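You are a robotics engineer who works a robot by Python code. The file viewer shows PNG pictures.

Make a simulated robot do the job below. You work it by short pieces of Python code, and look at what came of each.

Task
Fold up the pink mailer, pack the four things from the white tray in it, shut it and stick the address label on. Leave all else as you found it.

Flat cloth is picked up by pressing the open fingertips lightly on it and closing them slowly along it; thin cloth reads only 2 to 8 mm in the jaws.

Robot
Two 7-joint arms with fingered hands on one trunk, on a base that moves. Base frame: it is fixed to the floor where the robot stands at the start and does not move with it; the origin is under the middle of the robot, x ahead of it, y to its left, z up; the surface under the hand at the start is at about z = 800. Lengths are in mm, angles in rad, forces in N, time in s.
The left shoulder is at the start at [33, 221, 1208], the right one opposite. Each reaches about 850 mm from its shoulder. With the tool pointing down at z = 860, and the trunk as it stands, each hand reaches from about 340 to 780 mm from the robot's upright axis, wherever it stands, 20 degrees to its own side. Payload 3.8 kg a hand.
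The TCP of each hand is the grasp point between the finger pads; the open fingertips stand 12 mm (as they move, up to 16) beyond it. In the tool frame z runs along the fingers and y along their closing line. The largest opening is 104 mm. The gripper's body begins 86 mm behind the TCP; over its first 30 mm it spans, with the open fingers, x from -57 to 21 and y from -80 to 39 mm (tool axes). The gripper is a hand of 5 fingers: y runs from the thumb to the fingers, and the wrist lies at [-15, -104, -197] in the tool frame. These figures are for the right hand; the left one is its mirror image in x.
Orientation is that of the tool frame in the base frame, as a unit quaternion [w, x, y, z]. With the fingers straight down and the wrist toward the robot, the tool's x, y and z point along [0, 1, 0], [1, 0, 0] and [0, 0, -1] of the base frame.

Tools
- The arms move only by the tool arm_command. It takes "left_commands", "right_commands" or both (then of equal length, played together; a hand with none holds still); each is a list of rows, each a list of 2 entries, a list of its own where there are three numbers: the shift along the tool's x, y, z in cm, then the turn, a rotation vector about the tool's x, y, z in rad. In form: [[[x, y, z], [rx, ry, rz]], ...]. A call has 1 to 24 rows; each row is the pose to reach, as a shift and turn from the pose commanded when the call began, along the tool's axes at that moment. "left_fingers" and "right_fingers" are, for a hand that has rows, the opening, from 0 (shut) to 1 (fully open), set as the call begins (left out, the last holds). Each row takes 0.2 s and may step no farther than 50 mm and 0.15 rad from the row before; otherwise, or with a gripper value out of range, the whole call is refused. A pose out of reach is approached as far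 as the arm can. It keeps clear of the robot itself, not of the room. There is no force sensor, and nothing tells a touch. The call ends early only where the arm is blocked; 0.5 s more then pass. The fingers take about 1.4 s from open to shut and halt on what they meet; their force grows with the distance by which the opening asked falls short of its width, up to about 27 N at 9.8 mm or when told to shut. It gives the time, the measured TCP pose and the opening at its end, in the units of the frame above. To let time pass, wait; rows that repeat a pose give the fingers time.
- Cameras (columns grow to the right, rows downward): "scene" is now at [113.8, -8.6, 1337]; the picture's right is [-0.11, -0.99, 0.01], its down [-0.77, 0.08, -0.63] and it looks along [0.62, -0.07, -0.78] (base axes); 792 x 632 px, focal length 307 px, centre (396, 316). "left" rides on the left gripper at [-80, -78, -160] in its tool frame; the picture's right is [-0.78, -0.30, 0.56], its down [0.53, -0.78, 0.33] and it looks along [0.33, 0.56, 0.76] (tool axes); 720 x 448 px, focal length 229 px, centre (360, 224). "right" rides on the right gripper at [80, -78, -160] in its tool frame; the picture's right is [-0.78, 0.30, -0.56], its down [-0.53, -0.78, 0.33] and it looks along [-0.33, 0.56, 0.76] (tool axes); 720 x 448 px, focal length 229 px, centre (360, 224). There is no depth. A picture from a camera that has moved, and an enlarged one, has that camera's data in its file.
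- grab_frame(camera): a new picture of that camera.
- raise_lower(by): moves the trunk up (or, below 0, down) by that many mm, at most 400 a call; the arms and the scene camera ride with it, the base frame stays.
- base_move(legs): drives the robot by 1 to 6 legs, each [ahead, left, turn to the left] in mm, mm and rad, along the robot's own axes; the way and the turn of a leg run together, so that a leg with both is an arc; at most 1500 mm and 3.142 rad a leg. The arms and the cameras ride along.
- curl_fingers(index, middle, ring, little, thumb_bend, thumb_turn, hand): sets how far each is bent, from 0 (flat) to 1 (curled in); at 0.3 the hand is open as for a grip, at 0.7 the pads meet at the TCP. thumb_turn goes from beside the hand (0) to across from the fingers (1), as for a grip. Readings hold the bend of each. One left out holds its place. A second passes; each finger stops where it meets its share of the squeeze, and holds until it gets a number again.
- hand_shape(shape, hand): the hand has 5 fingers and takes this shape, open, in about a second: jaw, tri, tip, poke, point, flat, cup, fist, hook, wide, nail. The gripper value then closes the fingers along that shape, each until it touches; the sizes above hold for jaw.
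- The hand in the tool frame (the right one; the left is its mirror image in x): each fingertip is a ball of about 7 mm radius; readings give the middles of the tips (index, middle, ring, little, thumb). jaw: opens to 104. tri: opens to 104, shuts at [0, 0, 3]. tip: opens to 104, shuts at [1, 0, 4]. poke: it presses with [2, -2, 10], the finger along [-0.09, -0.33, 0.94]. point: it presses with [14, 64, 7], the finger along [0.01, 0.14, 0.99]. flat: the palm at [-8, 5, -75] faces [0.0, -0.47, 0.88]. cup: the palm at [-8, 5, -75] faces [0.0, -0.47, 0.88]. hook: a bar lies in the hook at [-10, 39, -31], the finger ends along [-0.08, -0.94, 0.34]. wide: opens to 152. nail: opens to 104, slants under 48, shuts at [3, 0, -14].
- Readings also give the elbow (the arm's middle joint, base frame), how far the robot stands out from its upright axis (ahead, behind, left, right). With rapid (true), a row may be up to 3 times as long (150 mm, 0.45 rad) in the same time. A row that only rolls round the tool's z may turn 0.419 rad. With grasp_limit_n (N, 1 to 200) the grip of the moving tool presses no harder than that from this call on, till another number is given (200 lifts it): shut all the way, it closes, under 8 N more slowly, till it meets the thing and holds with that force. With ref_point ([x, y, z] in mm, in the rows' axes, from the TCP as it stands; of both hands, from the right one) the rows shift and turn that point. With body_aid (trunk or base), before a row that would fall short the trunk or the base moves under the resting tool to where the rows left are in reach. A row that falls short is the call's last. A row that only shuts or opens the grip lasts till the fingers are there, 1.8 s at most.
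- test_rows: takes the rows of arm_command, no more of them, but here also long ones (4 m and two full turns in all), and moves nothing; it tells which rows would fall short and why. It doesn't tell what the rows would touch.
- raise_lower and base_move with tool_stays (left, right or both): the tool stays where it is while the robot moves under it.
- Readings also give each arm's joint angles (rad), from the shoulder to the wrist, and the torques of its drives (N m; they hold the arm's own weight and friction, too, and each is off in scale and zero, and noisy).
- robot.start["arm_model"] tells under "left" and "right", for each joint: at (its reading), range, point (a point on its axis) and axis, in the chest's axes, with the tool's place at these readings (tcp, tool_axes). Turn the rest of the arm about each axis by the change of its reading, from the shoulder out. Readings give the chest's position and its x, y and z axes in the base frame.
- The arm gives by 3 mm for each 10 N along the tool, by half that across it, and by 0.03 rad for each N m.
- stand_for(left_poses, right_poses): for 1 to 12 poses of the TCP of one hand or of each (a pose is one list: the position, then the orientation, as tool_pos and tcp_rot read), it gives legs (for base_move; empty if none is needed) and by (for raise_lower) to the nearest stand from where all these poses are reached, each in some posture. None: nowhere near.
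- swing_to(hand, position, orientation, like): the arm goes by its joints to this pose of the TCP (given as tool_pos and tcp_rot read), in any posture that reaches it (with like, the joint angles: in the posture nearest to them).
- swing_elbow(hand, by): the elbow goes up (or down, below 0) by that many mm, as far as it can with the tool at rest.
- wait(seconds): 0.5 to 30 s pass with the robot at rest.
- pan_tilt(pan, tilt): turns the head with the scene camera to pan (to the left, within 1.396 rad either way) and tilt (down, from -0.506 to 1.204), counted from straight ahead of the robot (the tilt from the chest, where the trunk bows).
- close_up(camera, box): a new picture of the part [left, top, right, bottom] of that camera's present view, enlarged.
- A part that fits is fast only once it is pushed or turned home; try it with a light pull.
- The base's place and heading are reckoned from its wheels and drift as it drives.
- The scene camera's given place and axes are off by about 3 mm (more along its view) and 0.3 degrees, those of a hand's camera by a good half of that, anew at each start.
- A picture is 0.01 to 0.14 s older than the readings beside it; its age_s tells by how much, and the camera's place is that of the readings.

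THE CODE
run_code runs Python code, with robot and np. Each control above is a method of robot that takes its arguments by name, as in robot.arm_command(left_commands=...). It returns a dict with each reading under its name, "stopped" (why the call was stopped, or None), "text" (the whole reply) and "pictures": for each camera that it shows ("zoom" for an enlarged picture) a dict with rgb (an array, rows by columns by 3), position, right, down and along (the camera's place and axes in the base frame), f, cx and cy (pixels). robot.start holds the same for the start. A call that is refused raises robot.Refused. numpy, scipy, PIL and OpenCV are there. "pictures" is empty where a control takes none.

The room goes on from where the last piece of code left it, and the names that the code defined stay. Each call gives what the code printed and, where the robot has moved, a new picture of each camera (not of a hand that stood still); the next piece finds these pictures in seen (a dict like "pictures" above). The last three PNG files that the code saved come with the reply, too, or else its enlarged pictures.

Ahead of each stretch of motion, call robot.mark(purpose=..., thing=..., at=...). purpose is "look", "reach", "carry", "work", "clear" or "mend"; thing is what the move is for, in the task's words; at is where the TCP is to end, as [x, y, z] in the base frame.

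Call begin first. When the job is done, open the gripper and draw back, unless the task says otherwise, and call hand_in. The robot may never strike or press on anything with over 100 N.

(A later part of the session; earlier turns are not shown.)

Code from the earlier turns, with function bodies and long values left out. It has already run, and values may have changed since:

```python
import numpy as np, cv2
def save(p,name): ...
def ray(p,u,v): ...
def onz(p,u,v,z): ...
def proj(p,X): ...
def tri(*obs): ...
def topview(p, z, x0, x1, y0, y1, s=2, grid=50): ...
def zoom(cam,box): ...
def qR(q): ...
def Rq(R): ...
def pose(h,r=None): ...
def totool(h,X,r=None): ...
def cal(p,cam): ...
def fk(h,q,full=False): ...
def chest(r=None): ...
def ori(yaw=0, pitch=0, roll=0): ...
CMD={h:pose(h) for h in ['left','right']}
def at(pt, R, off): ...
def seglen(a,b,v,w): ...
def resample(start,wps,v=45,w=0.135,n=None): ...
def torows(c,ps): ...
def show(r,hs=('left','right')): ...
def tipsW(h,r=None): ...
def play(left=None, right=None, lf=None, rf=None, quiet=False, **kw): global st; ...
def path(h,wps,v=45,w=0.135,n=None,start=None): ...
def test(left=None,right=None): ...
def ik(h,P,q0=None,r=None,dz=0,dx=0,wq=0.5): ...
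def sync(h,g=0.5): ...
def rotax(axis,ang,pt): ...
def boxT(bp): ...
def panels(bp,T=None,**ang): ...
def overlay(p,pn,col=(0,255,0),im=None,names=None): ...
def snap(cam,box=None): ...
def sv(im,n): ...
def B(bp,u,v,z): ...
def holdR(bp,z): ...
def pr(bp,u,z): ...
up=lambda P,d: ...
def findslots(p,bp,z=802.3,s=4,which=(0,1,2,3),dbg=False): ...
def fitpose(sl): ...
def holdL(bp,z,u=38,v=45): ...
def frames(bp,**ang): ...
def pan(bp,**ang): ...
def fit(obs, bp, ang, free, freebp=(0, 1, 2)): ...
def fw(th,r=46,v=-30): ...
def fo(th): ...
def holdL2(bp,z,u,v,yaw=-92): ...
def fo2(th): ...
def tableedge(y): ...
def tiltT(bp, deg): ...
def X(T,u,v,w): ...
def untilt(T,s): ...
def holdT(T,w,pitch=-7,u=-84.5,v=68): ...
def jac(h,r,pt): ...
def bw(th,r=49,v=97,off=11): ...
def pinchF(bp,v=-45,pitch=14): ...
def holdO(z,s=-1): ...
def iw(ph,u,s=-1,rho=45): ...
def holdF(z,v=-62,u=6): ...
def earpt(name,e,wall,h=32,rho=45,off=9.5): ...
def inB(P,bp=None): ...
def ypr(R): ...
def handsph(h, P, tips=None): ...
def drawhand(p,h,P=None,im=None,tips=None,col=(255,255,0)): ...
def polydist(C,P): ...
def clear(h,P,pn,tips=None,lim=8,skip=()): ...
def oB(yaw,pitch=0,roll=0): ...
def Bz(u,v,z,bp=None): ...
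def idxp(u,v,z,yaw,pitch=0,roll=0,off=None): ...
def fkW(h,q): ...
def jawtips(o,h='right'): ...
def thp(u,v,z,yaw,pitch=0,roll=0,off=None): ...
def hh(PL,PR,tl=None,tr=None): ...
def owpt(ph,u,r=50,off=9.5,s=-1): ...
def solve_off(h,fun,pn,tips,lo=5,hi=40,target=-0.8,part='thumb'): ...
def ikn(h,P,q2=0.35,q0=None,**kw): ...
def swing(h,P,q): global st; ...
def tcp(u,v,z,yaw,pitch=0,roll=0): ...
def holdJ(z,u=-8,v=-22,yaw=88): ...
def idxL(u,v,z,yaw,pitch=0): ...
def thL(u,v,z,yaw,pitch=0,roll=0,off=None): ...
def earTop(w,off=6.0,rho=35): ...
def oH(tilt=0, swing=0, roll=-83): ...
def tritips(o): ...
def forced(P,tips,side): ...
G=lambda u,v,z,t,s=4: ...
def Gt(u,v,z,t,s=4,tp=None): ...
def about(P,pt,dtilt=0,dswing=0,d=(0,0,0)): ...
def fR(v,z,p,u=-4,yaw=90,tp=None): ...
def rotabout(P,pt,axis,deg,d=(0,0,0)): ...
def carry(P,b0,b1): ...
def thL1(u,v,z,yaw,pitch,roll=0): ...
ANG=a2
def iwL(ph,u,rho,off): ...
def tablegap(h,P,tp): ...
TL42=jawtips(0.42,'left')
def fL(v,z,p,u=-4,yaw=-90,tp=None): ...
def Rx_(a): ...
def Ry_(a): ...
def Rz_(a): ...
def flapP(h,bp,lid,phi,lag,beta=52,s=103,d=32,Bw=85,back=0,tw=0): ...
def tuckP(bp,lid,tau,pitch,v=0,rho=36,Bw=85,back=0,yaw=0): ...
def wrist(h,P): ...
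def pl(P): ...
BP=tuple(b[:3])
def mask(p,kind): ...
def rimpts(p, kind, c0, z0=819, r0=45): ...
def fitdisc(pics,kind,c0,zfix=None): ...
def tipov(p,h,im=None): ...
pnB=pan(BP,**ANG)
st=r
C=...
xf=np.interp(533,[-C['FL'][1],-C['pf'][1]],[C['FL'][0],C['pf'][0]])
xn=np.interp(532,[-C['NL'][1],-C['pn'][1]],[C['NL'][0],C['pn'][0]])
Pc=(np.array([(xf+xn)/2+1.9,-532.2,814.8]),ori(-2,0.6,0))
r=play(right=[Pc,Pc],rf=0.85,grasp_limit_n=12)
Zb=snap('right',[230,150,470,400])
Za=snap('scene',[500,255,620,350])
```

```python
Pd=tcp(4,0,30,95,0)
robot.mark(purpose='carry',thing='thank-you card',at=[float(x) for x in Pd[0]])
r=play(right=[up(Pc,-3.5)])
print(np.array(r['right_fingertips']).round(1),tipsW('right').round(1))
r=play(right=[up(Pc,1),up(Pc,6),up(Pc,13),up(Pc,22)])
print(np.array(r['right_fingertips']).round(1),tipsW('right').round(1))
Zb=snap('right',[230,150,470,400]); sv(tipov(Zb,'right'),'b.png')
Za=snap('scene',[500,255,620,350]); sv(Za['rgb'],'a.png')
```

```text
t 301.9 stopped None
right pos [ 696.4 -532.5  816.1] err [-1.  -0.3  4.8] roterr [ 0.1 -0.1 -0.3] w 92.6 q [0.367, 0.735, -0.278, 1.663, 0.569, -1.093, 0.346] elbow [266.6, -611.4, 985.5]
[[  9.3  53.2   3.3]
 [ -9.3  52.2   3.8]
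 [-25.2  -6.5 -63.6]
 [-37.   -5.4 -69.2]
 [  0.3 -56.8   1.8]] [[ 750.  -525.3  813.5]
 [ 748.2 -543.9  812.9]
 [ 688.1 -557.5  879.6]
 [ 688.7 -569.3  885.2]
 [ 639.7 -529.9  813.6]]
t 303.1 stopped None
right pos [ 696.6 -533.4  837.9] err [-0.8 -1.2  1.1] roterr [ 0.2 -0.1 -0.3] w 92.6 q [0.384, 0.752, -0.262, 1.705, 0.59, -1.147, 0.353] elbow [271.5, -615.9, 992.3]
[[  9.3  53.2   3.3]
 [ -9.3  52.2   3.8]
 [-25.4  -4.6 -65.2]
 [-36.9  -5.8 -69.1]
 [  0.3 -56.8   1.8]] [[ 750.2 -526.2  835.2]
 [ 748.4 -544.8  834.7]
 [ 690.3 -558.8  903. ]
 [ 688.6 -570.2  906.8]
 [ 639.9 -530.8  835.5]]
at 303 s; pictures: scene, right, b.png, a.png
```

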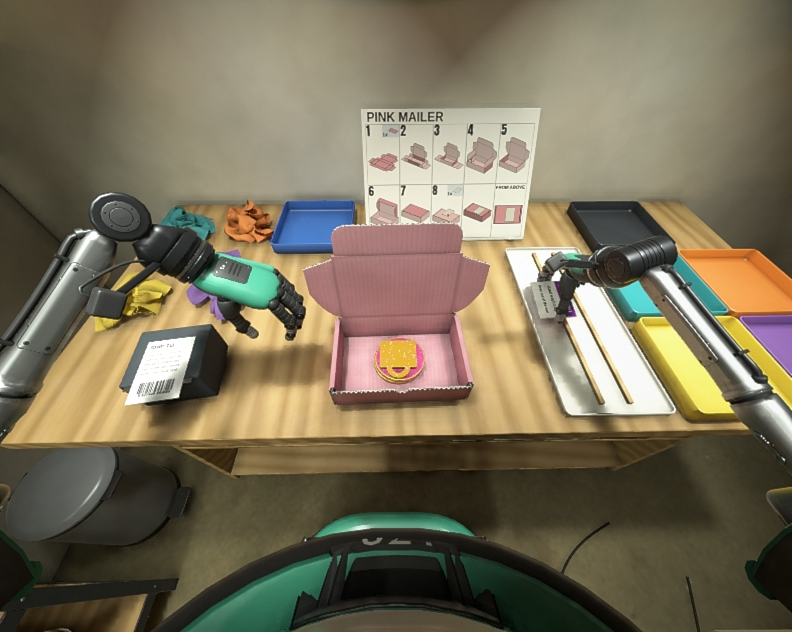

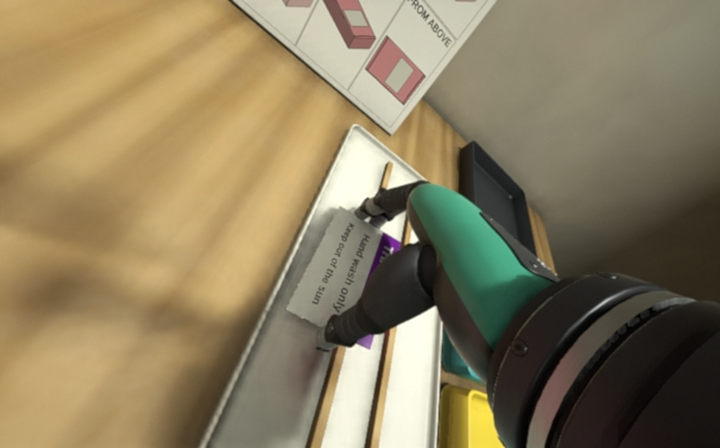

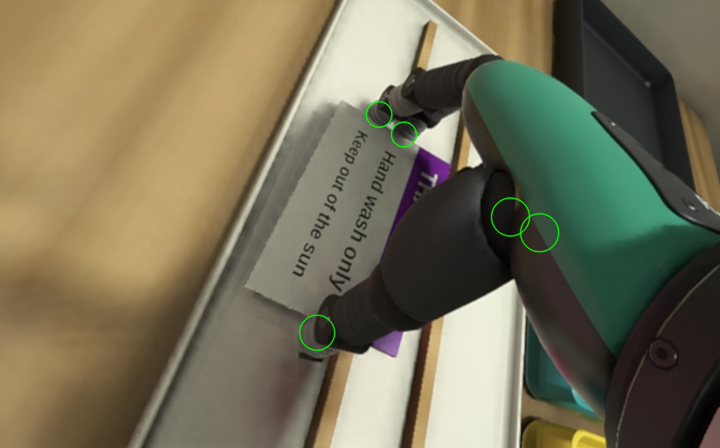

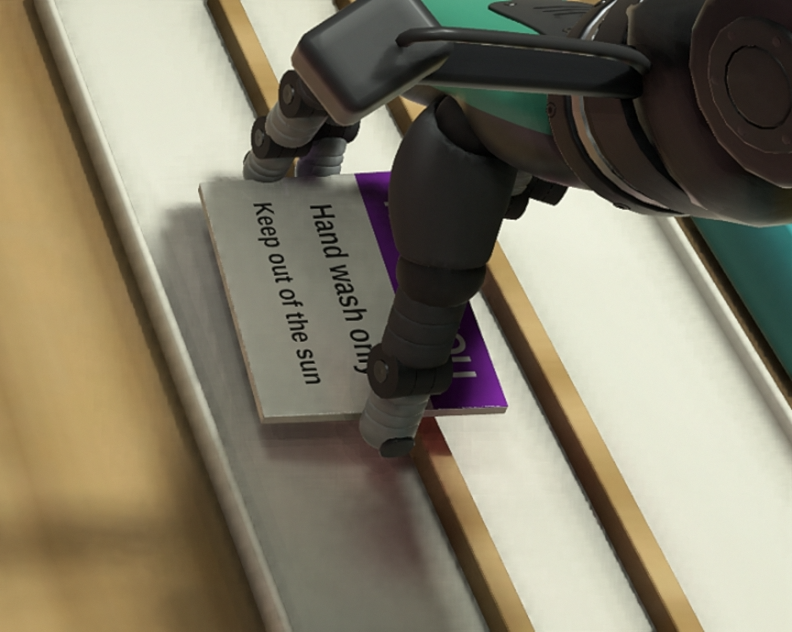

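```python
TG=np.array(st['right_fingertips'])
wps=[up(Pc,40),(np.array([650,-525,885.]),ori(16,0,1)),(np.array([580,-470,905.]),ori(50,0,2)),tcp(-14,-170,104,76,0,3),tcp(0,-35,96,90,0,3),tcp(4,-3,72,93,0,3),tcp(5,0,52,93,0,4)]
pR=path('right',wps,v=36,w=0.12)+[tcp(5,0,41,93,0,4)]
Pd=tcp(5,0,32.7,93,0,4)
cl=[clear('right',P,pnB,TG,lim=15) for P in pR+[Pd]]; print(cl)
if all(min([x[1] for x in c.values()]+[99])>5 for c in cl):
    r=play(right=pR)
Zb=snap('right',[230,120,480,400]); sv(tipov(Zb,'right'),'b.png')
Z=snap('scene',[300,280,500,420]); sv(Z['rgb'],'a.png')
ZL=snap('left',[300,90,440,230]); sv(ZL['rgb'],'c.png')
```

```text
[{}, {}, {}, {}, {}, {}, {}, {}, {}, {}, {}, {}, {}, {}, {}, {}, {}, {}, {'lid': ('little', 14.8)}, {'lid': ('little', 13.8)}]
t 307.2 stopped None
right pos [ 555.9 -208.4  847.1] err [-0.6  0.1  3.8] roterr [ 0.2  0.3 -0.4] w 94.3 q [0.695, 0.426, -0.77, 1.702, 1.251, -1.454, -0.815] elbow [357.5, -523.6, 978.4]
at 307 s; pictures: scene, right, b.png, a.png, c.png
```

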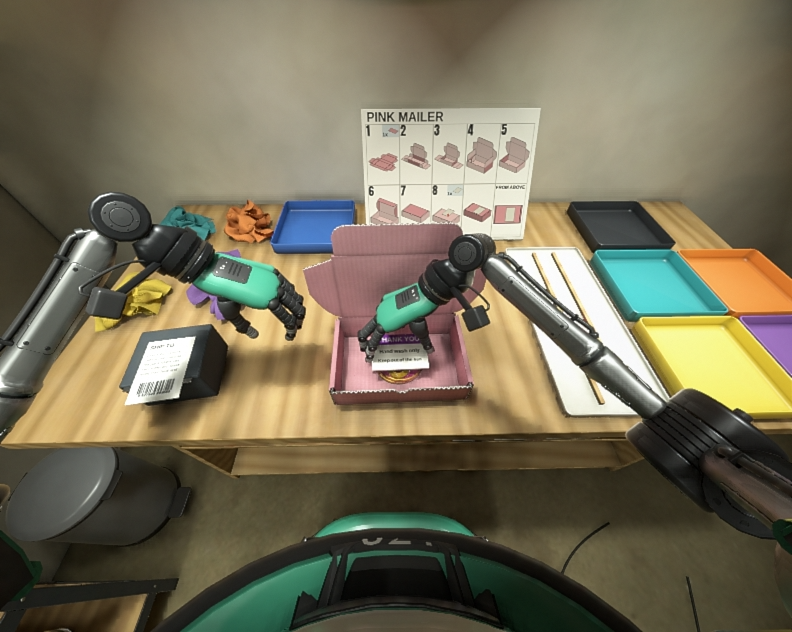

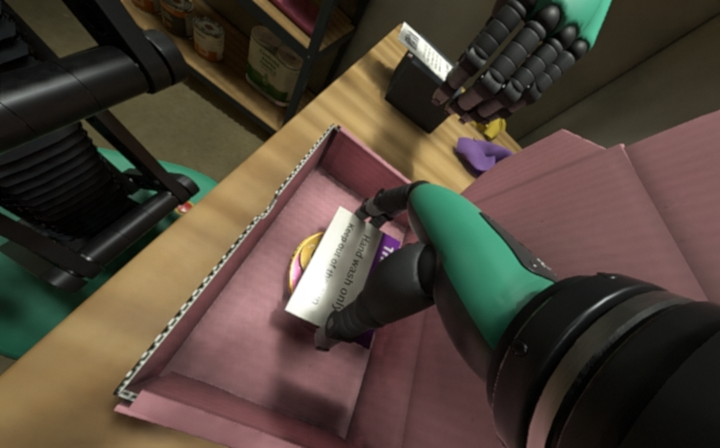

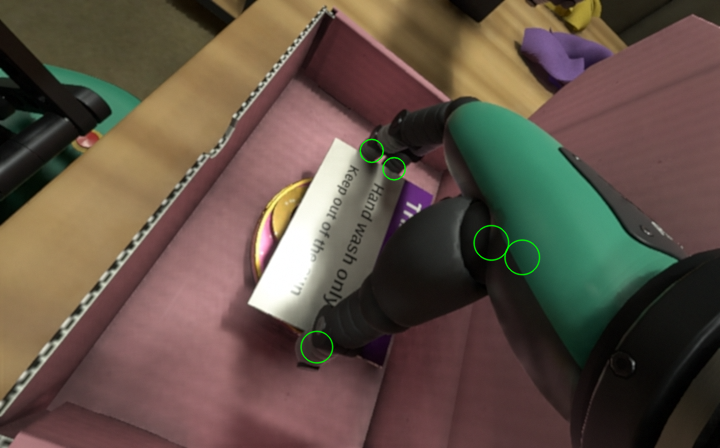

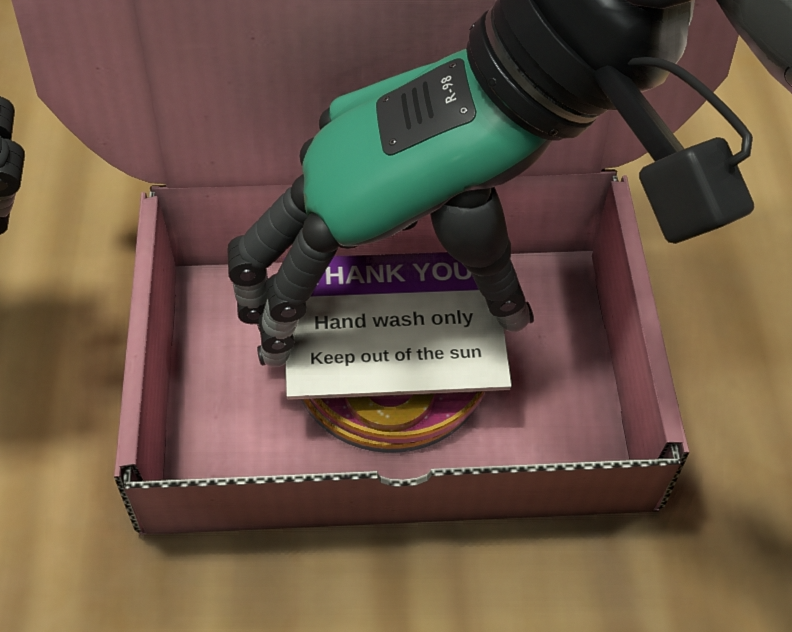

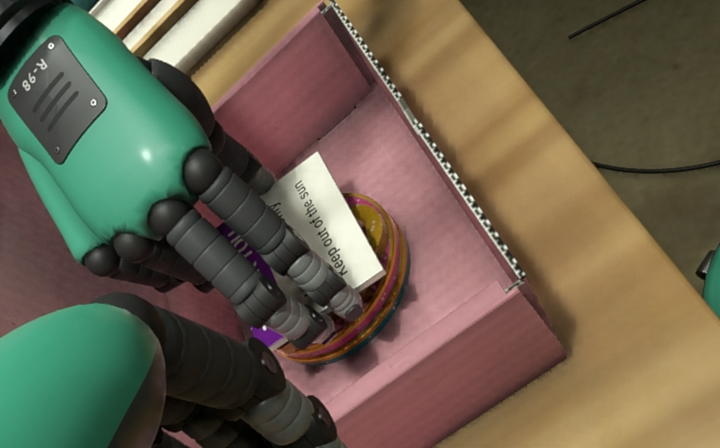

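```python
Pd=tcp(5,0,30,93,0,4)
r=play(right=path('right',[Pd],n=3))
robot.mark(purpose='clear',thing='thank-you card',at=[float(x) for x in up(Pd,60)[0]])
r=play(right=[Pd],rf=1.0,quiet=True)
Z=snap('scene',[300,280,500,420]); sv(Z['rgb'],'a.png')
ZL=snap('left',[300,90,440,230]); sv(ZL['rgb'],'c.png')
def tritips(o,h='right'):
    t=jawtips(o); t[0,0]=9; t[1,0]=-8.5; t[2]=[-25,-6,-60]; t[3]=[-37,-7,-65]
    if h=='left': t[:,0]*=-1
    return t
keyT=[(0,0),(8,20),(25,45),(45,60),(70,72),(95,81),(120,88)]
for dx in (0,-135):
    q=None
    for tau,p in keyT:
        P=tuckP(BP,-1.5,tau,p,v=-20,Bw=84.5)
        q,e,pts=(ikn('right',P,dx=dx) if q is None else ik('right',P,q0=q,dx=dx))
        a=dict(ANG); a['tuck']=tau
        print(dx,tau,p,P[0].round(0),wrist('right',P).round(0),q.round(2),round(e,1),'elbow',pts[3].round(0),clear('right',P,pan(BP,**a),tritips(0.03),lim=15,skip=('tuck',)))
```

```text
t 308.2 stopped None
right pos [ 556.7 -208.2  834.3] err [0.2 0.3 2. ] roterr [ 0.2  0.  -0.2] w 94.3 q [0.682, 0.424, -0.777, 1.684, 1.244, -1.433, -0.836] elbow [347.4, -523.8, 972.9]
0 0 0 [ 650. -224. 1037.] [ 547. -244. 1234.] [ 1.12  0.35 -0.87  1.91  0.55 -1.84  0.94] 0.0 elbow [ 433. -501. 1062.] {}
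0 8 20 [ 644. -224. 1037.] [ 480. -247. 1187.] [ 1.03  0.48 -0.99  2.16  0.22 -1.68  1.06] 0.0 elbow [ 408. -535. 1043.] {}
0 25 45 [ 632. -225. 1035.] [ 420. -250. 1100.] [ 0.92  0.61 -1.24  2.3  -0.38 -1.5   1.28] 0.0 elbow [ 375. -567. 1025.] {}
0 45 60 [ 621. -225. 1028.] [ 399. -251. 1037.] [ 0.86  0.66 -1.41  2.27 -0.82 -1.45  1.46] 0.0 elbow [ 357. -577. 1015.] {}
0 70 72 [ 610. -226. 1015.] [ 392. -251.  977.] [ 0.83  0.66 -1.53  2.16 -1.15 -1.47  1.63] 0.0 elbow [ 349. -577. 1007.] {}
0 95 81 [ 606. -226. 1000.] [ 397. -251.  928.] [ 0.81  0.63 -1.61  2.02 -1.37 -1.52  1.77] 0.0 elbow [ 348. -569. 1000.] {}
0 120 88 [ 609. -226.  984.] [ 410. -251.  887.] [ 0.81  0.58 -1.65  1.87 -1.51 -1.58  1.89] 0.0 elbow [ 350. -557.  993.] {}
-135 0 0 [ 650. -224. 1037.] [ 547. -244. 1234.] [ 1.68  0.34 -1.46  1.28  1.04 -1.28  0.94] 0.0 elbow [ 332. -491. 1199.] {}
-135 8 20 [ 644. -224. 1037.] [ 480. -247. 1187.] [ 1.6   0.49 -1.51  1.64  0.59 -1.2   1.27] 0.0 elbow [ 317. -534. 1177.] {}
-135 25 45 [ 632. -225. 1035.] [ 420. -250. 1100.] [ 1.47  0.57 -1.62  1.85 -0.09 -1.24  1.63] 0.0 elbow [ 303. -555. 1139.] {}
-135 45 60 [ 621. -225. 1028.] [ 399. -251. 1037.] [ 1.39  0.57 -1.72  1.85 -0.5  -1.32  1.83] 0.0 elbow [ 297. -554. 1115.] {}
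-135 70 72 [ 610. -226. 1015.] [ 392. -251.  977.] [ 1.32  0.53 -1.81  1.76 -0.8  -1.43  1.98] 0.0 elbow [ 296. -543. 1095.] {}
-135 95 81 [ 606. -226. 1000.] [ 397. -251.  928.] [ 1.27  0.46 -1.88  1.62 -0.99 -1.53  2.1 ] 0.0 elbow [ 296. -527. 1077.] {}
-135 120 88 [ 609. -226.  984.] [ 410. -251.  887.] [ 1.22  0.38 -1.92  1.45 -1.11 -1.6   2.2 ] 0.0 elbow [ 296. -505. 1061.] {}
at 314 s; pictures: scene, right, a.png, c.png
```

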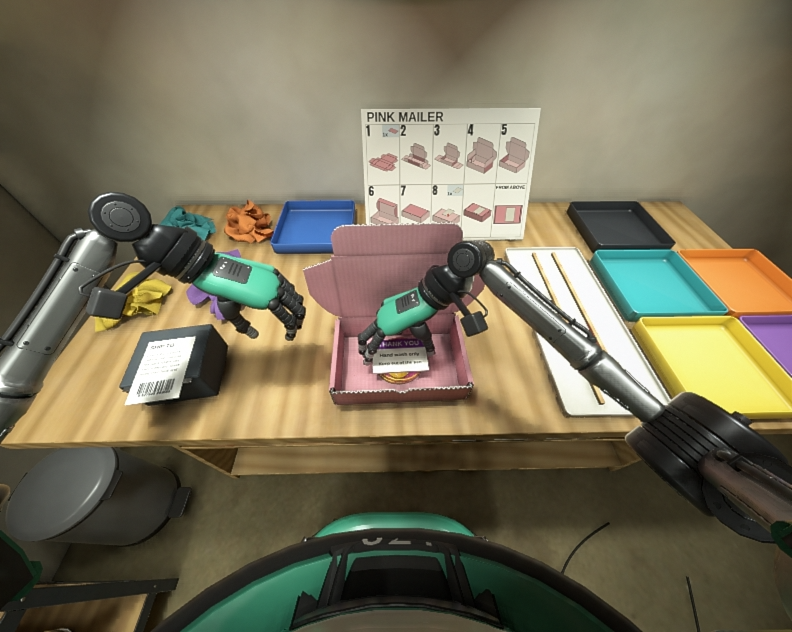

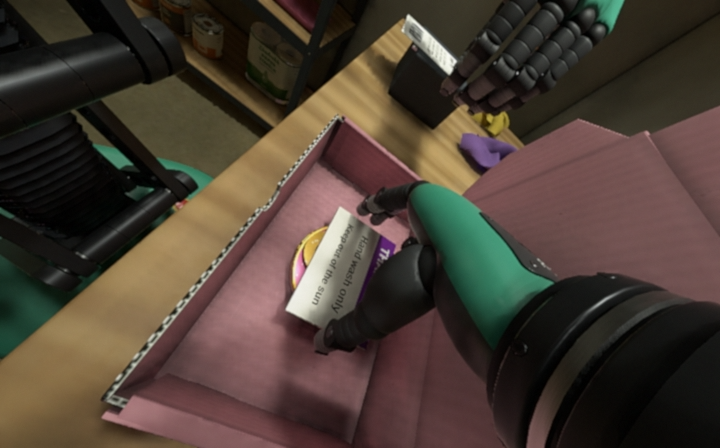

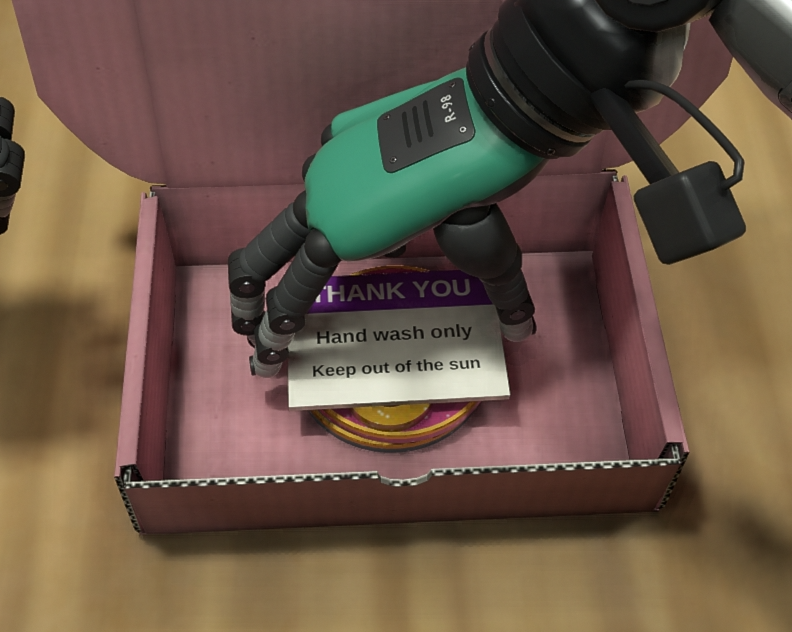

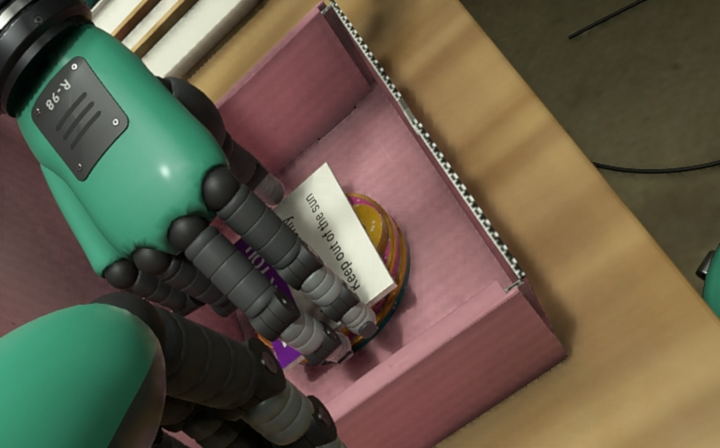

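```python
PT0=tuckP(BP,-1.5,0,0,v=-20,Bw=84.5)
P1=tcp(2,0,66,93,0,3)
wps=[tcp(-8,-6,120,75),tcp(-6,-14,200,40),tcp(20,-20,272,14),(PT0[0]+[-28,0,46],oB(3,0)),up(PT0,34)]
pR=path('right',wps,v=47,start=P1)
q=None
for i,P in enumerate(pR):
    tp=tritips(max(0.35,1-0.14*i)); q,e,pts=ik('right',P,q0=q)
    print(inB(P[0]).round(0),clear('right',P,pnB,tp,lim=20),hh(CMD['left'],P,TL42,tp)[2],q.round(2),round(e,1))
```

```text
[[-2. -2. 88.]] {} 76.9 [ 0.68  0.47 -0.72  1.88  1.2  -1.46 -0.61] 0.0
[[ -6.  -5. 109.]] {} 80.0 [ 0.67  0.5  -0.69  1.99  1.13 -1.46 -0.45] 0.0
[[ -8.  -7. 129.]] {} 87.5 [ 0.66  0.51 -0.67  2.07  1.06 -1.48 -0.29] 0.0
[[ -7.  -9. 145.]] {} 97.0 [ 0.67  0.5  -0.65  2.13  0.99 -1.51 -0.14] 0.0
[[ -7. -10. 162.]] {} 106.2 [ 0.68  0.49 -0.64  2.18  0.91 -1.55  0.01] 0.0
[[ -7. -12. 179.]] {} 115.7 [ 0.7   0.47 -0.64  2.22  0.84 -1.62  0.16] 0.0
[[ -6. -14. 196.]] {} 124.1 [ 0.73  0.45 -0.64  2.25  0.78 -1.69  0.3 ] 0.0
[[ -1. -15. 215.]] {} 134.8 [ 0.79  0.41 -0.64  2.25  0.72 -1.78  0.42] 0.0
[[  7. -17. 235.]] {} 146.6 [ 0.85  0.36 -0.64  2.24  0.67 -1.87  0.53] 0.0
[[ 14. -19. 255.]] {} 159.3 [ 0.92  0.32 -0.65  2.21  0.62 -1.96  0.63] 0.0
[[ 26. -20. 273.]] {} 172.8 [ 1.02  0.31 -0.69  2.16  0.61 -2.01  0.76] 0.0
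[[ 59. -19. 279.]] {} 184.4 [ 1.08  0.27 -0.72  2.03  0.55 -2.01  0.81] 0.0
[[ 98. -20. 269.]] {'tuck': ('middleT', 19.4)} 188.2 [ 1.11  0.24 -0.75  1.89  0.48 -1.95  0.83] 0.0
at 314 s; pictures: none, as the robot has not moved
```

```python
PT0=tuckP(BP,-1.5,0,3,v=-20,Bw=84.5)
wps=[tcp(-8,-6,120,75,4),tcp(-6,-14,200,40,12),tcp(20,-20,268,14,16),(PT0[0]+[-28,0,44],oB(3,12)),(PT0[0]+[1,0,34],oB(0,6))]
pR=path('right',wps,v=47,start=P1)
print([clear('right',P,pnB,tritips(max(0.35,1-0.14*i)),lim=20) for i,P in enumerate(pR)])
robot.mark(purpose='reach',thing='pink mailer: tuck flap of the lid',at=[float(x) for x in PT0[0]])
r=play(right=[P1],quiet=True)
r=play(right=pR,rf=0.35)
Z=snap('scene',[290,180,510,415]); sv(overlay(Z,pan(BP,**ANG)),'a.png')
ZR=snap('right',[180,120,560,448]); sv(overlay(ZR,pan(BP,**ANG)),'b.png')
ZL=snap('left',[120,40,460,300]); sv(overlay(ZL,pan(BP,**ANG)),'c.png')
```

```text
[{}, {}, {}, {}, {}, {}, {}, {}, {}, {}, {}, {}, {}]
t 317.6 stopped None
right pos [ 650.6 -225.4 1074.8] err [-0.4 -1.4  3.6] roterr [-0.1  0.2 -0.1] w 37.4 q [1.023, 0.211, -0.702, 1.965, 0.323, -1.929, 0.771] elbow [424.3, -461.8, 1036.0]
at 318 s; pictures: scene, right, a.png, b.png, c.png
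```

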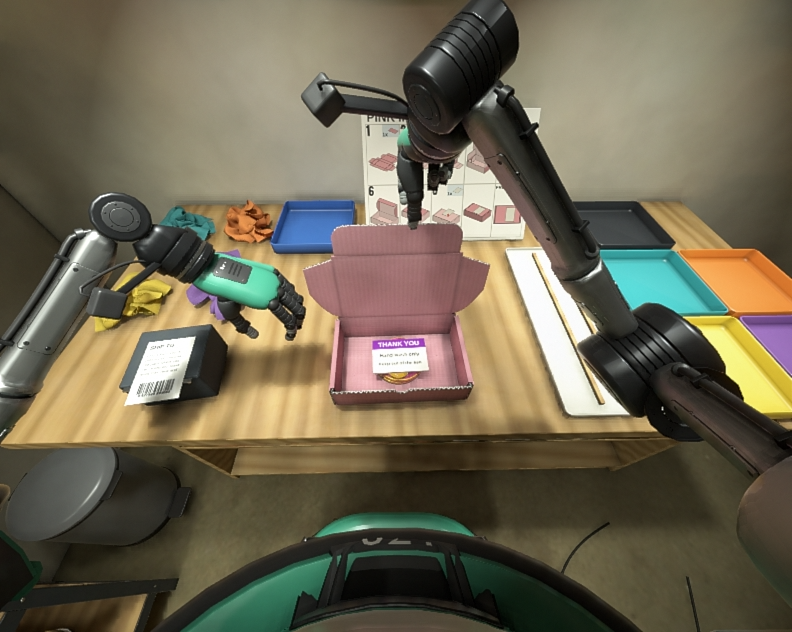

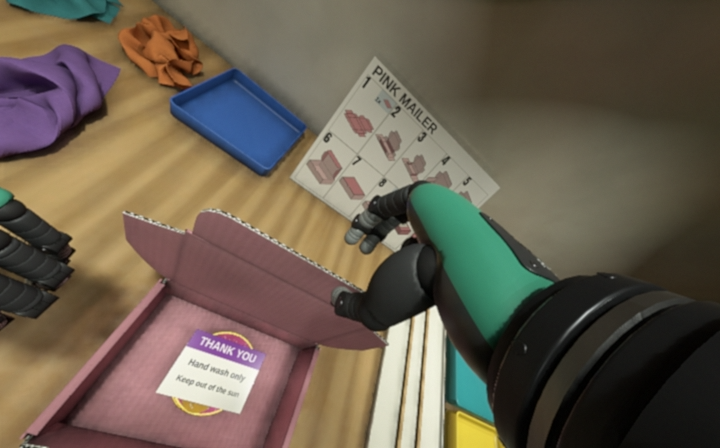

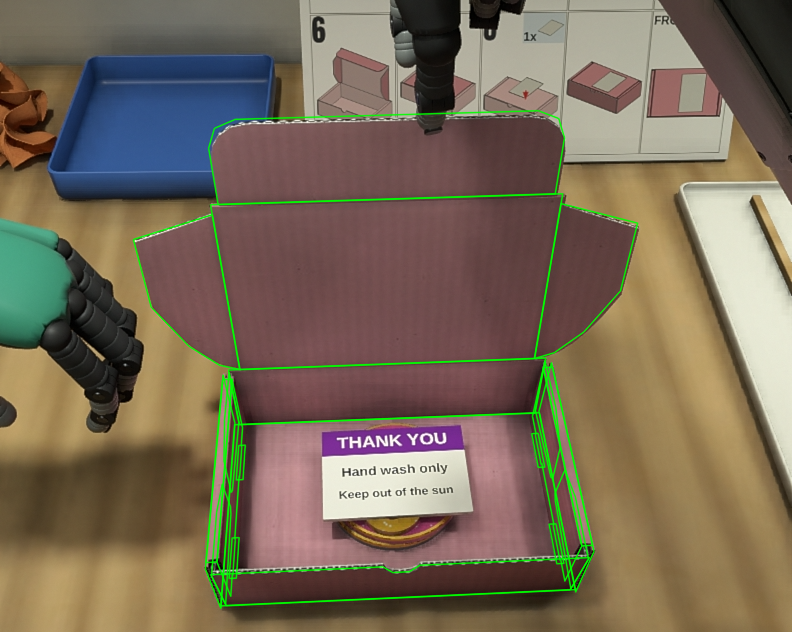

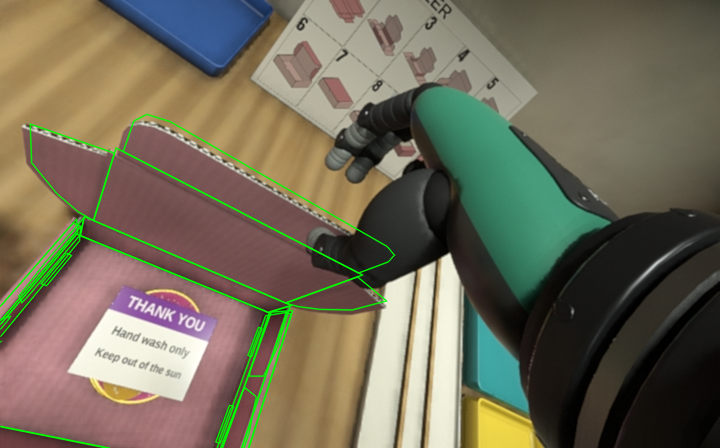

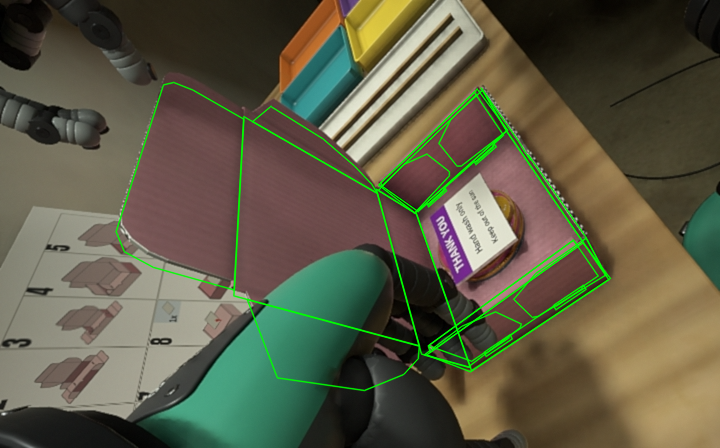

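```python
obs=[(Z,212,206,'lid',268,104.5),(Z,565,196,'lid',268,-104.5),(Z,135,242,'dL',245,154.5),(Z,638,226,'dR',245,-154.5),(Z,245,124,'tuck',322,82),(Z,530,115,'tuck',322,-82),(Z,222,606,'floor',-72,114,-1),(Z,577,590,'floor',-72,-114,-1),(Z,229,370,'B',131,112),(Z,545,358,'B',131,-112),
(ZR,24,127,'dL',245,154.5),(ZR,118,150,'lid',268,104.5),(ZR,152,123,'tuck',322,82),(ZR,387,303,'dR',245,-154.5),(ZR,78,216,'B',131,112),(ZR,290,304,'B',131,-112),
(ZL,245,110,'lid',268,-104.5),(ZL,273,100,'dR',245,-154.5),(ZL,232,287,'lid',268,104.5),(ZL,119,215,'tuck',322,82),(ZL,378,188,'B',131,-112),(ZL,481,89,'F',-131,-112.5)]
ANG.setdefault('tuck',0); ANG.setdefault('dL',0); ANG.setdefault('dR',0)
b,a=fit(obs,BP+(802.3,0,0),ANG,['B','lid','tuck','dL','dR','F'],freebp=(0,1,2))
F_=frames(b,**a); print(X(F_['tuck'],304,-20,0),X(F_['tuck'],268,-20,0),PT0[0])
for px in [(200,149),(250,180),(300,207),(340,229)]: print(onz(ZR,*px,1052).round(1))
```

```text
bp [ 552.9 -208.4    2.5  802.3    0.     0. ] {'B': 86.2, 'lid': -2.4, 'tuck': 2.5, 'dL': 2.2, 'dR': 0.7, 'F': 84.8} res [1.1 0.7 1.6 0.7 4.6 4.7 1.1 3.8 0.2 0.6 1.  2.5 8.6 1.4 6.2 2.7 3.4 3.7
 4.1 3.9 1.8 0.6]
[ 645.68596657 -224.27327722 1034.29844142] [ 643.39030625 -224.37490728  998.37185495] [ 650.0079273  -224.00609932 1037.22945951]
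[ 642.7 -142.4 1052. ]
[ 642.7 -175.7 1052. ]
[ 645.  -211.8 1052. ]
[ 646.9 -244.4 1052. ]
at 318 s; pictures: none, as the robot has not moved
```

```python
BP=tuple(b[:3]); ANG.update(B=86.2,lid=-2.4,tuck=2.5,dL=1.5,dR=1.0,F=84.8)
OFF=np.array([0.6,1.0,-3.2])
def tP(tau,p,rho=33,lid=-2.4,dz=0,back=0):
    P=tuckP(BP,lid,tau,p,v=-20,rho=rho,Bw=86.2,back=back); return (P[0]+OFF+[0,0,dz],P[1])
PT0=tP(2.5,3)
r=play(right=path('right',[PT0],n=3),rf=0.25,quiet=True)
r=play(right=[PT0,PT0],rf=0.0,grasp_limit_n=200)
print(np.array(r['right_fingertips']).round(1),tipsW('right').round(1))
Z=snap('scene',[290,180,510,415]); sv(overlay(Z,pan(BP,**ANG)),'a.png')
ZL=snap('left',[120,40,460,300]); sv(ZL['rgb'],'c.png')
```

```text
t 320.6 stopped None
right pos [ 644.5 -224.9 1033.3] err [-1.5 -1.6  1.7] roterr [ 0.3  0.1 -0.4] w 0.0 q [0.942, 0.23, -0.724, 1.967, 0.307, -1.895, 0.792] elbow [411.2, -471.4, 1015.6]
[[ 10.6   4.3   4.1]
 [ -9.4   4.    3.4]
 [-25.1  -7.5 -61.9]
 [-36.   -8.1 -68.2]
 [  1.1  -8.7   1.8]] [[ 648.6 -214.1 1029.5]
 [ 649.  -234.1 1030.1]
 [ 634.8 -250.7 1094.6]
 [ 634.3 -261.6 1100.8]
 [ 635.9 -224.1 1031.1]]
at 321 s; pictures: scene, right, a.png, c.png
```

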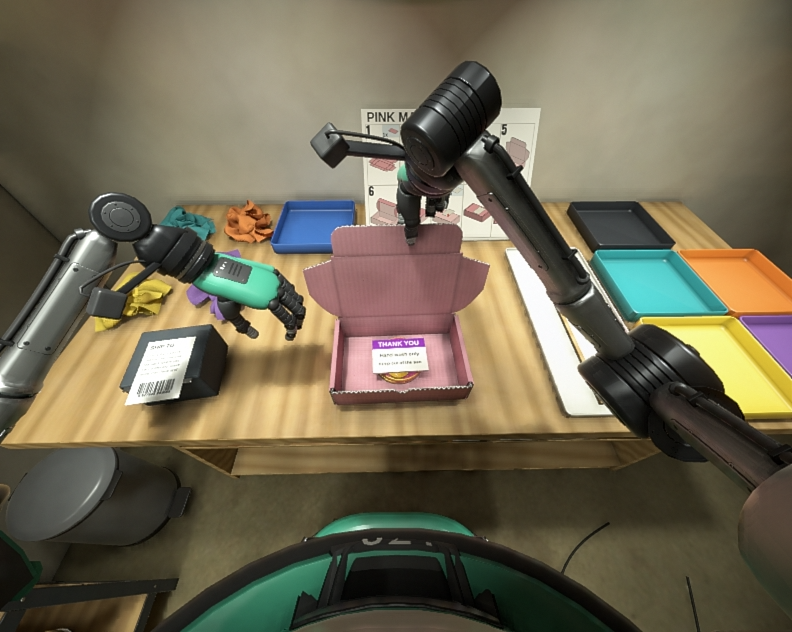

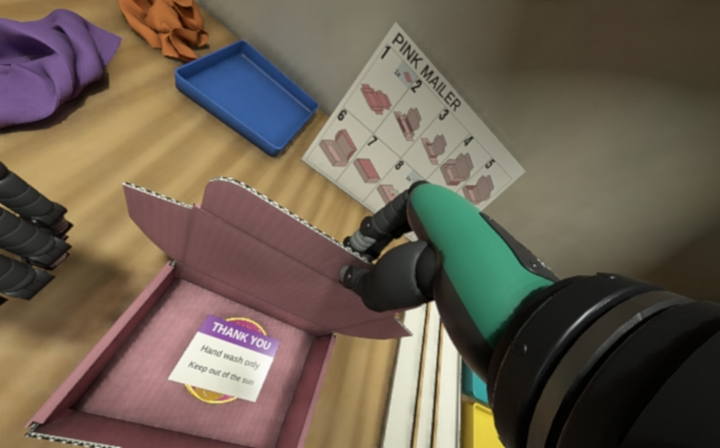

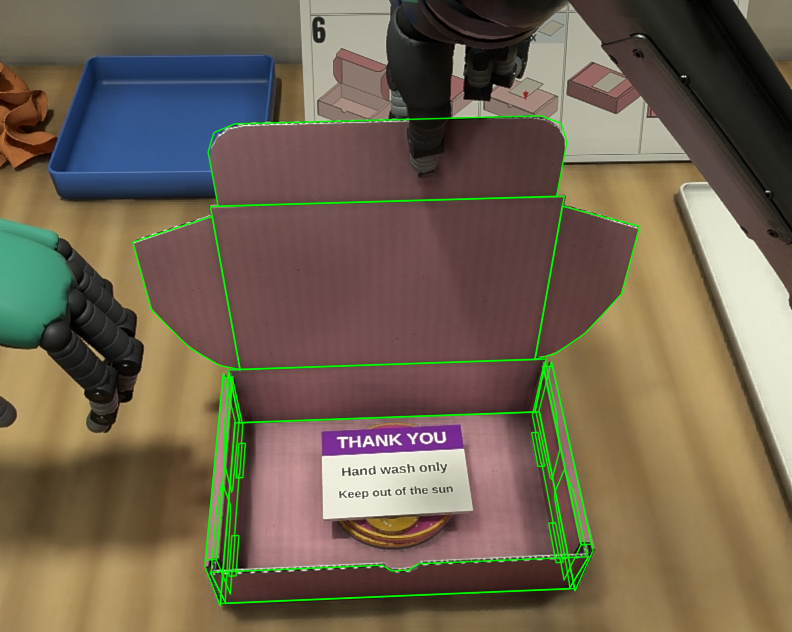

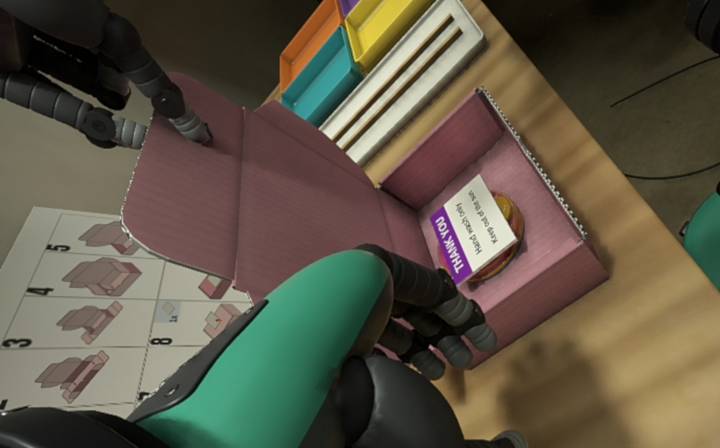

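```python
keyT=[(8,20),(25,44),(45,59)]
pR=path('right',[tP(t,p,dz=-1) for t,p in keyT],v=12,w=0.11)
robot.mark(purpose='work',thing='pink mailer: crease the tuck flap',at=[float(x) for x in tP(120,88)[0]])
r=play(right=pR)
print(np.array(r['right_fingertips']).round(1))
a=dict(ANG); a['tuck']=45
Z=snap('scene',[290,180,510,415]); sv(overlay(Z,pan(BP,**a)),'a.png')
ZL=snap('left',[120,40,460,300]); sv(overlay(ZL,pan(BP,**a)),'c.png')
```

```text
t 322.8 stopped None
right pos [ 616.7 -226.6 1027.5] err [-3.7 -2.2  5.8] roterr [0.2 0.2 0. ] w 0.0 q [0.613, 0.595, -1.185, 2.279, -0.883, -1.323, 1.321] elbow [319.8, -563.9, 973.8]
[[ 10.6   4.3   4.1]
 [ -9.2   5.7   3.9]
 [-25.9  -4.1 -64.9]
 [-36.4  -5.9 -70.4]
 [  0.   -7.    1.5]]
at 323 s; pictures: scene, right, a.png, c.png
```

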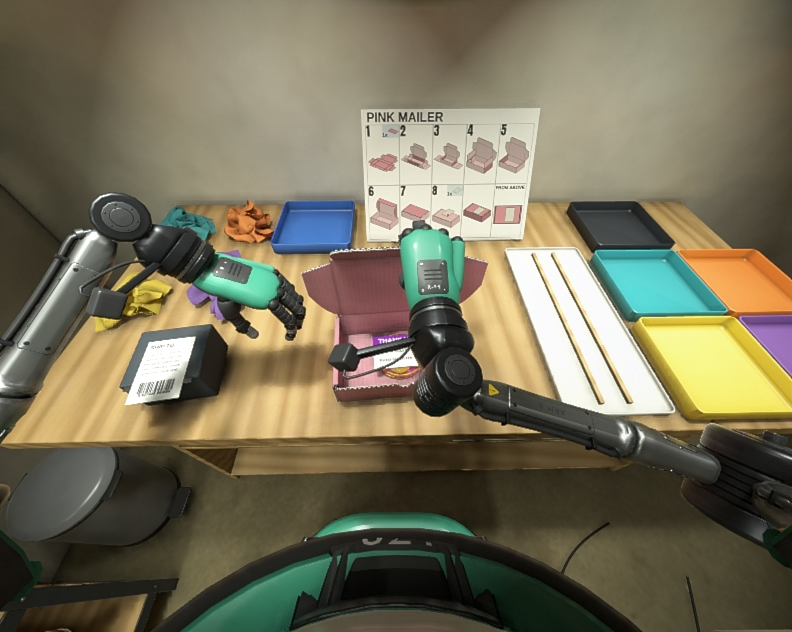

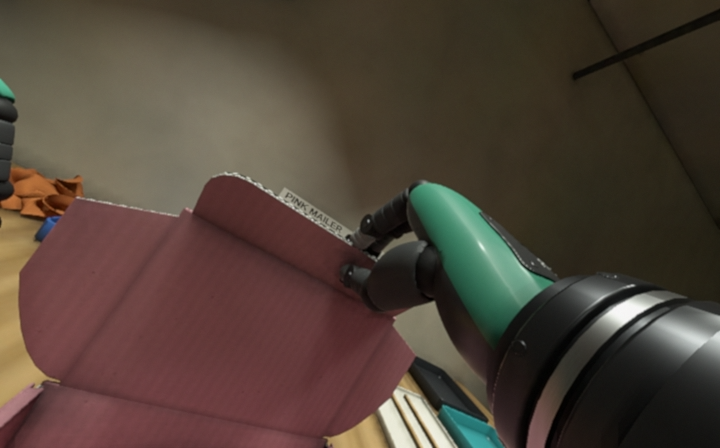

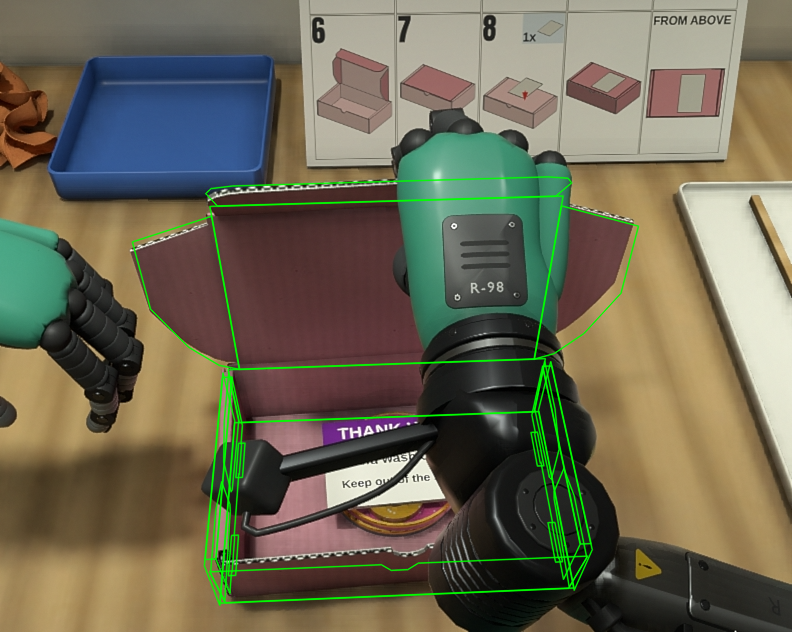

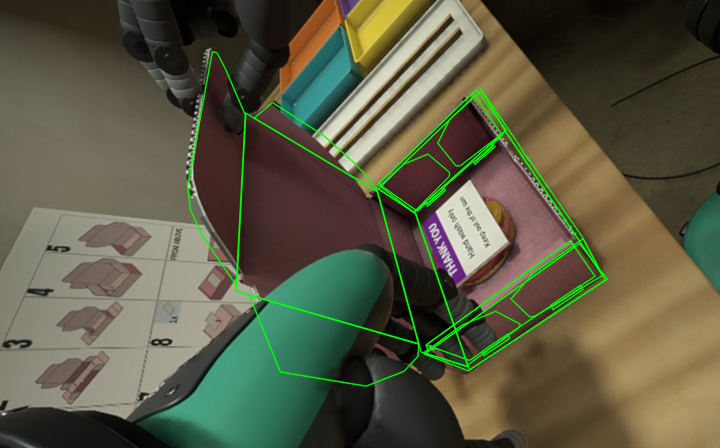

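```python
keyT=[(70,71),(95,80),(120,87)]
pR=path('right',[tP(t,p,dz=0.5,lid=-3.4) for t,p in keyT],v=9,w=0.11)
r=play(right=pR)
print(np.array(r['right_fingertips']).round(1))
a=dict(ANG); a['tuck']=120
Z=snap('scene',[290,180,510,415]); sv(overlay(Z,pan(BP,**a)),'a.png')
ZL=snap('left',[120,40,460,300]); sv(overlay(ZL,pan(BP,**a)),'c.png')
```

```text
t 324.5 stopped None
right pos [ 610.9 -224.7  993.8] err [-1.6  0.1 11. ] roterr [ 0.4 -1.4  0.2] w 0.0 q [0.579, 0.567, -1.381, 1.883, -1.651, -1.391, 1.876] elbow [307.2, -556.9, 963.8]
[[ 10.6   4.3   4.1]
 [ -8.4   5.1   4.2]
 [-25.9  -4.1 -64.9]
 [-36.4  -5.9 -70.4]
 [  1.4  -8.7   2.5]]
at 324 s; pictures: scene, right, a.png, c.png
```

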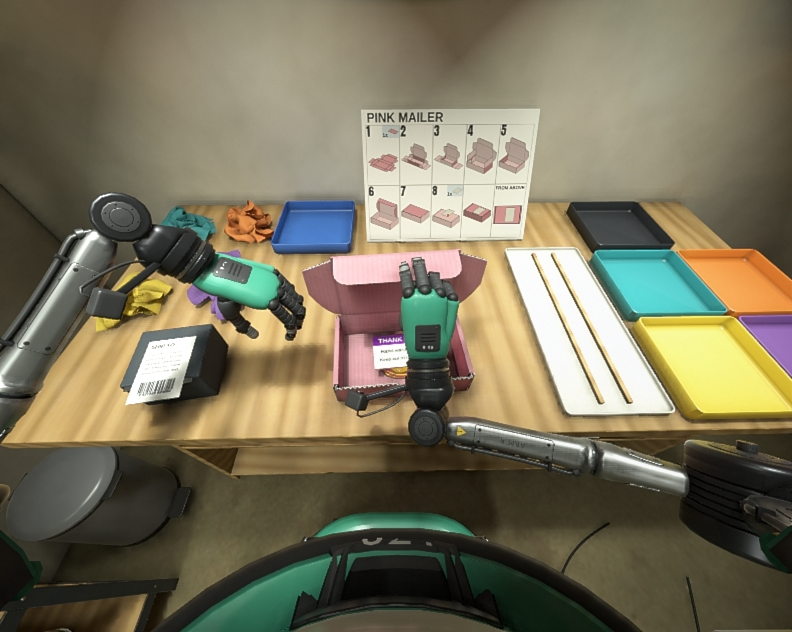

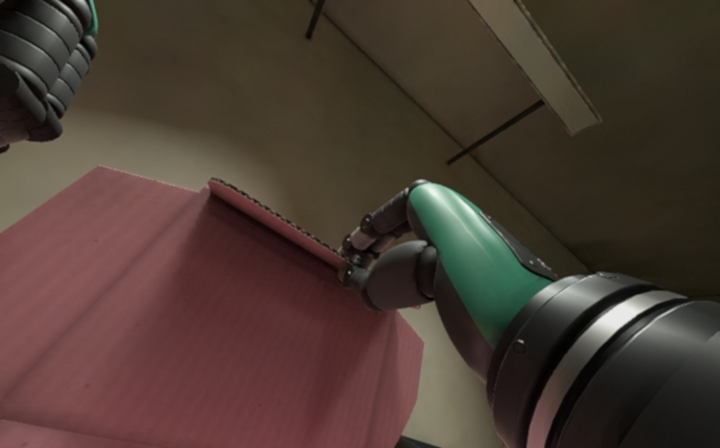

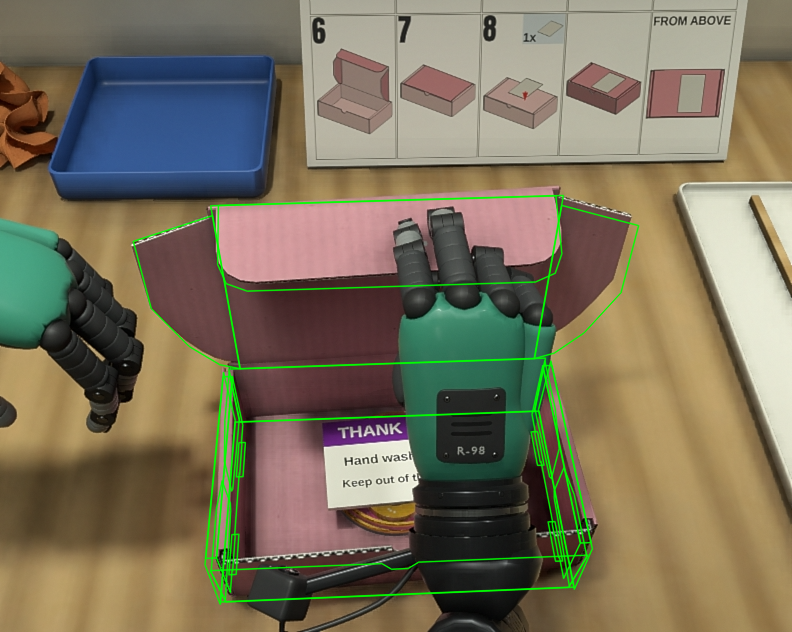

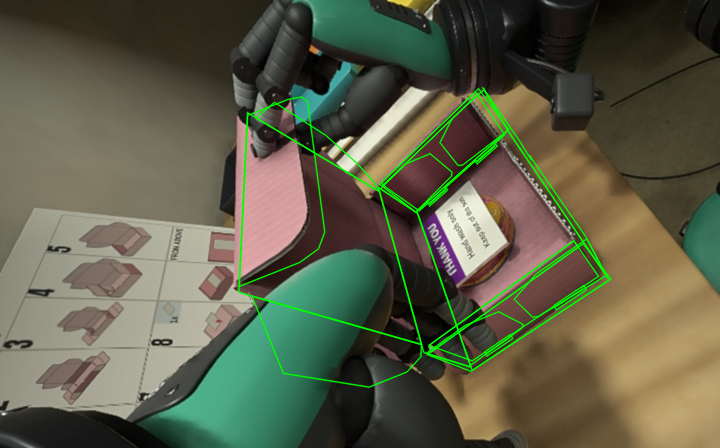

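```python
pR=path('right',[tP(88,79,dz=2,lid=-3.4),tP(60,66,dz=3,lid=-3.4)],v=14,w=0.13)
robot.mark(purpose='clear',thing='pink mailer: tuck flap',at=[600,-420,1060])
r=play(right=pR)
Pk=CMD['right']
r=play(right=[Pk],rf=0.45)
print(np.array(r['right_fingertips']).round(1))
Z=snap('scene',[290,180,510,415]); sv(Z['rgb'],'a.png')
ZL=snap('left',[120,40,460,300]); sv(ZL['rgb'],'c.png')
```

```text
t 325.8 stopped None
right pos [ 617.  -226.3 1021.4] err [ 0.  -1.7  2.1] roterr [ 0.   0.2 -0.2] w 0.0 q [0.576, 0.607, -1.229, 2.222, -1.087, -1.288, 1.438] elbow [308.7, -566.2, 970.5]
t 327.6 stopped None
right pos [ 617.1 -226.6 1021.8] err [ 0.1 -2.   2.5] roterr [ 0.   0.  -0.2] w 48.1 q [0.576, 0.607, -1.229, 2.22, -1.093, -1.288, 1.443] elbow [307.1, -566.6, 968.8]
[[  9.2  30.    4.3]
 [ -8.5  31.6   3.3]
 [-24.8  -7.9 -56.2]
 [-35.9  -7.8 -62.1]
 [ -0.3 -31.6   2.1]]
at 328 s; pictures: scene, right, a.png, c.png
```

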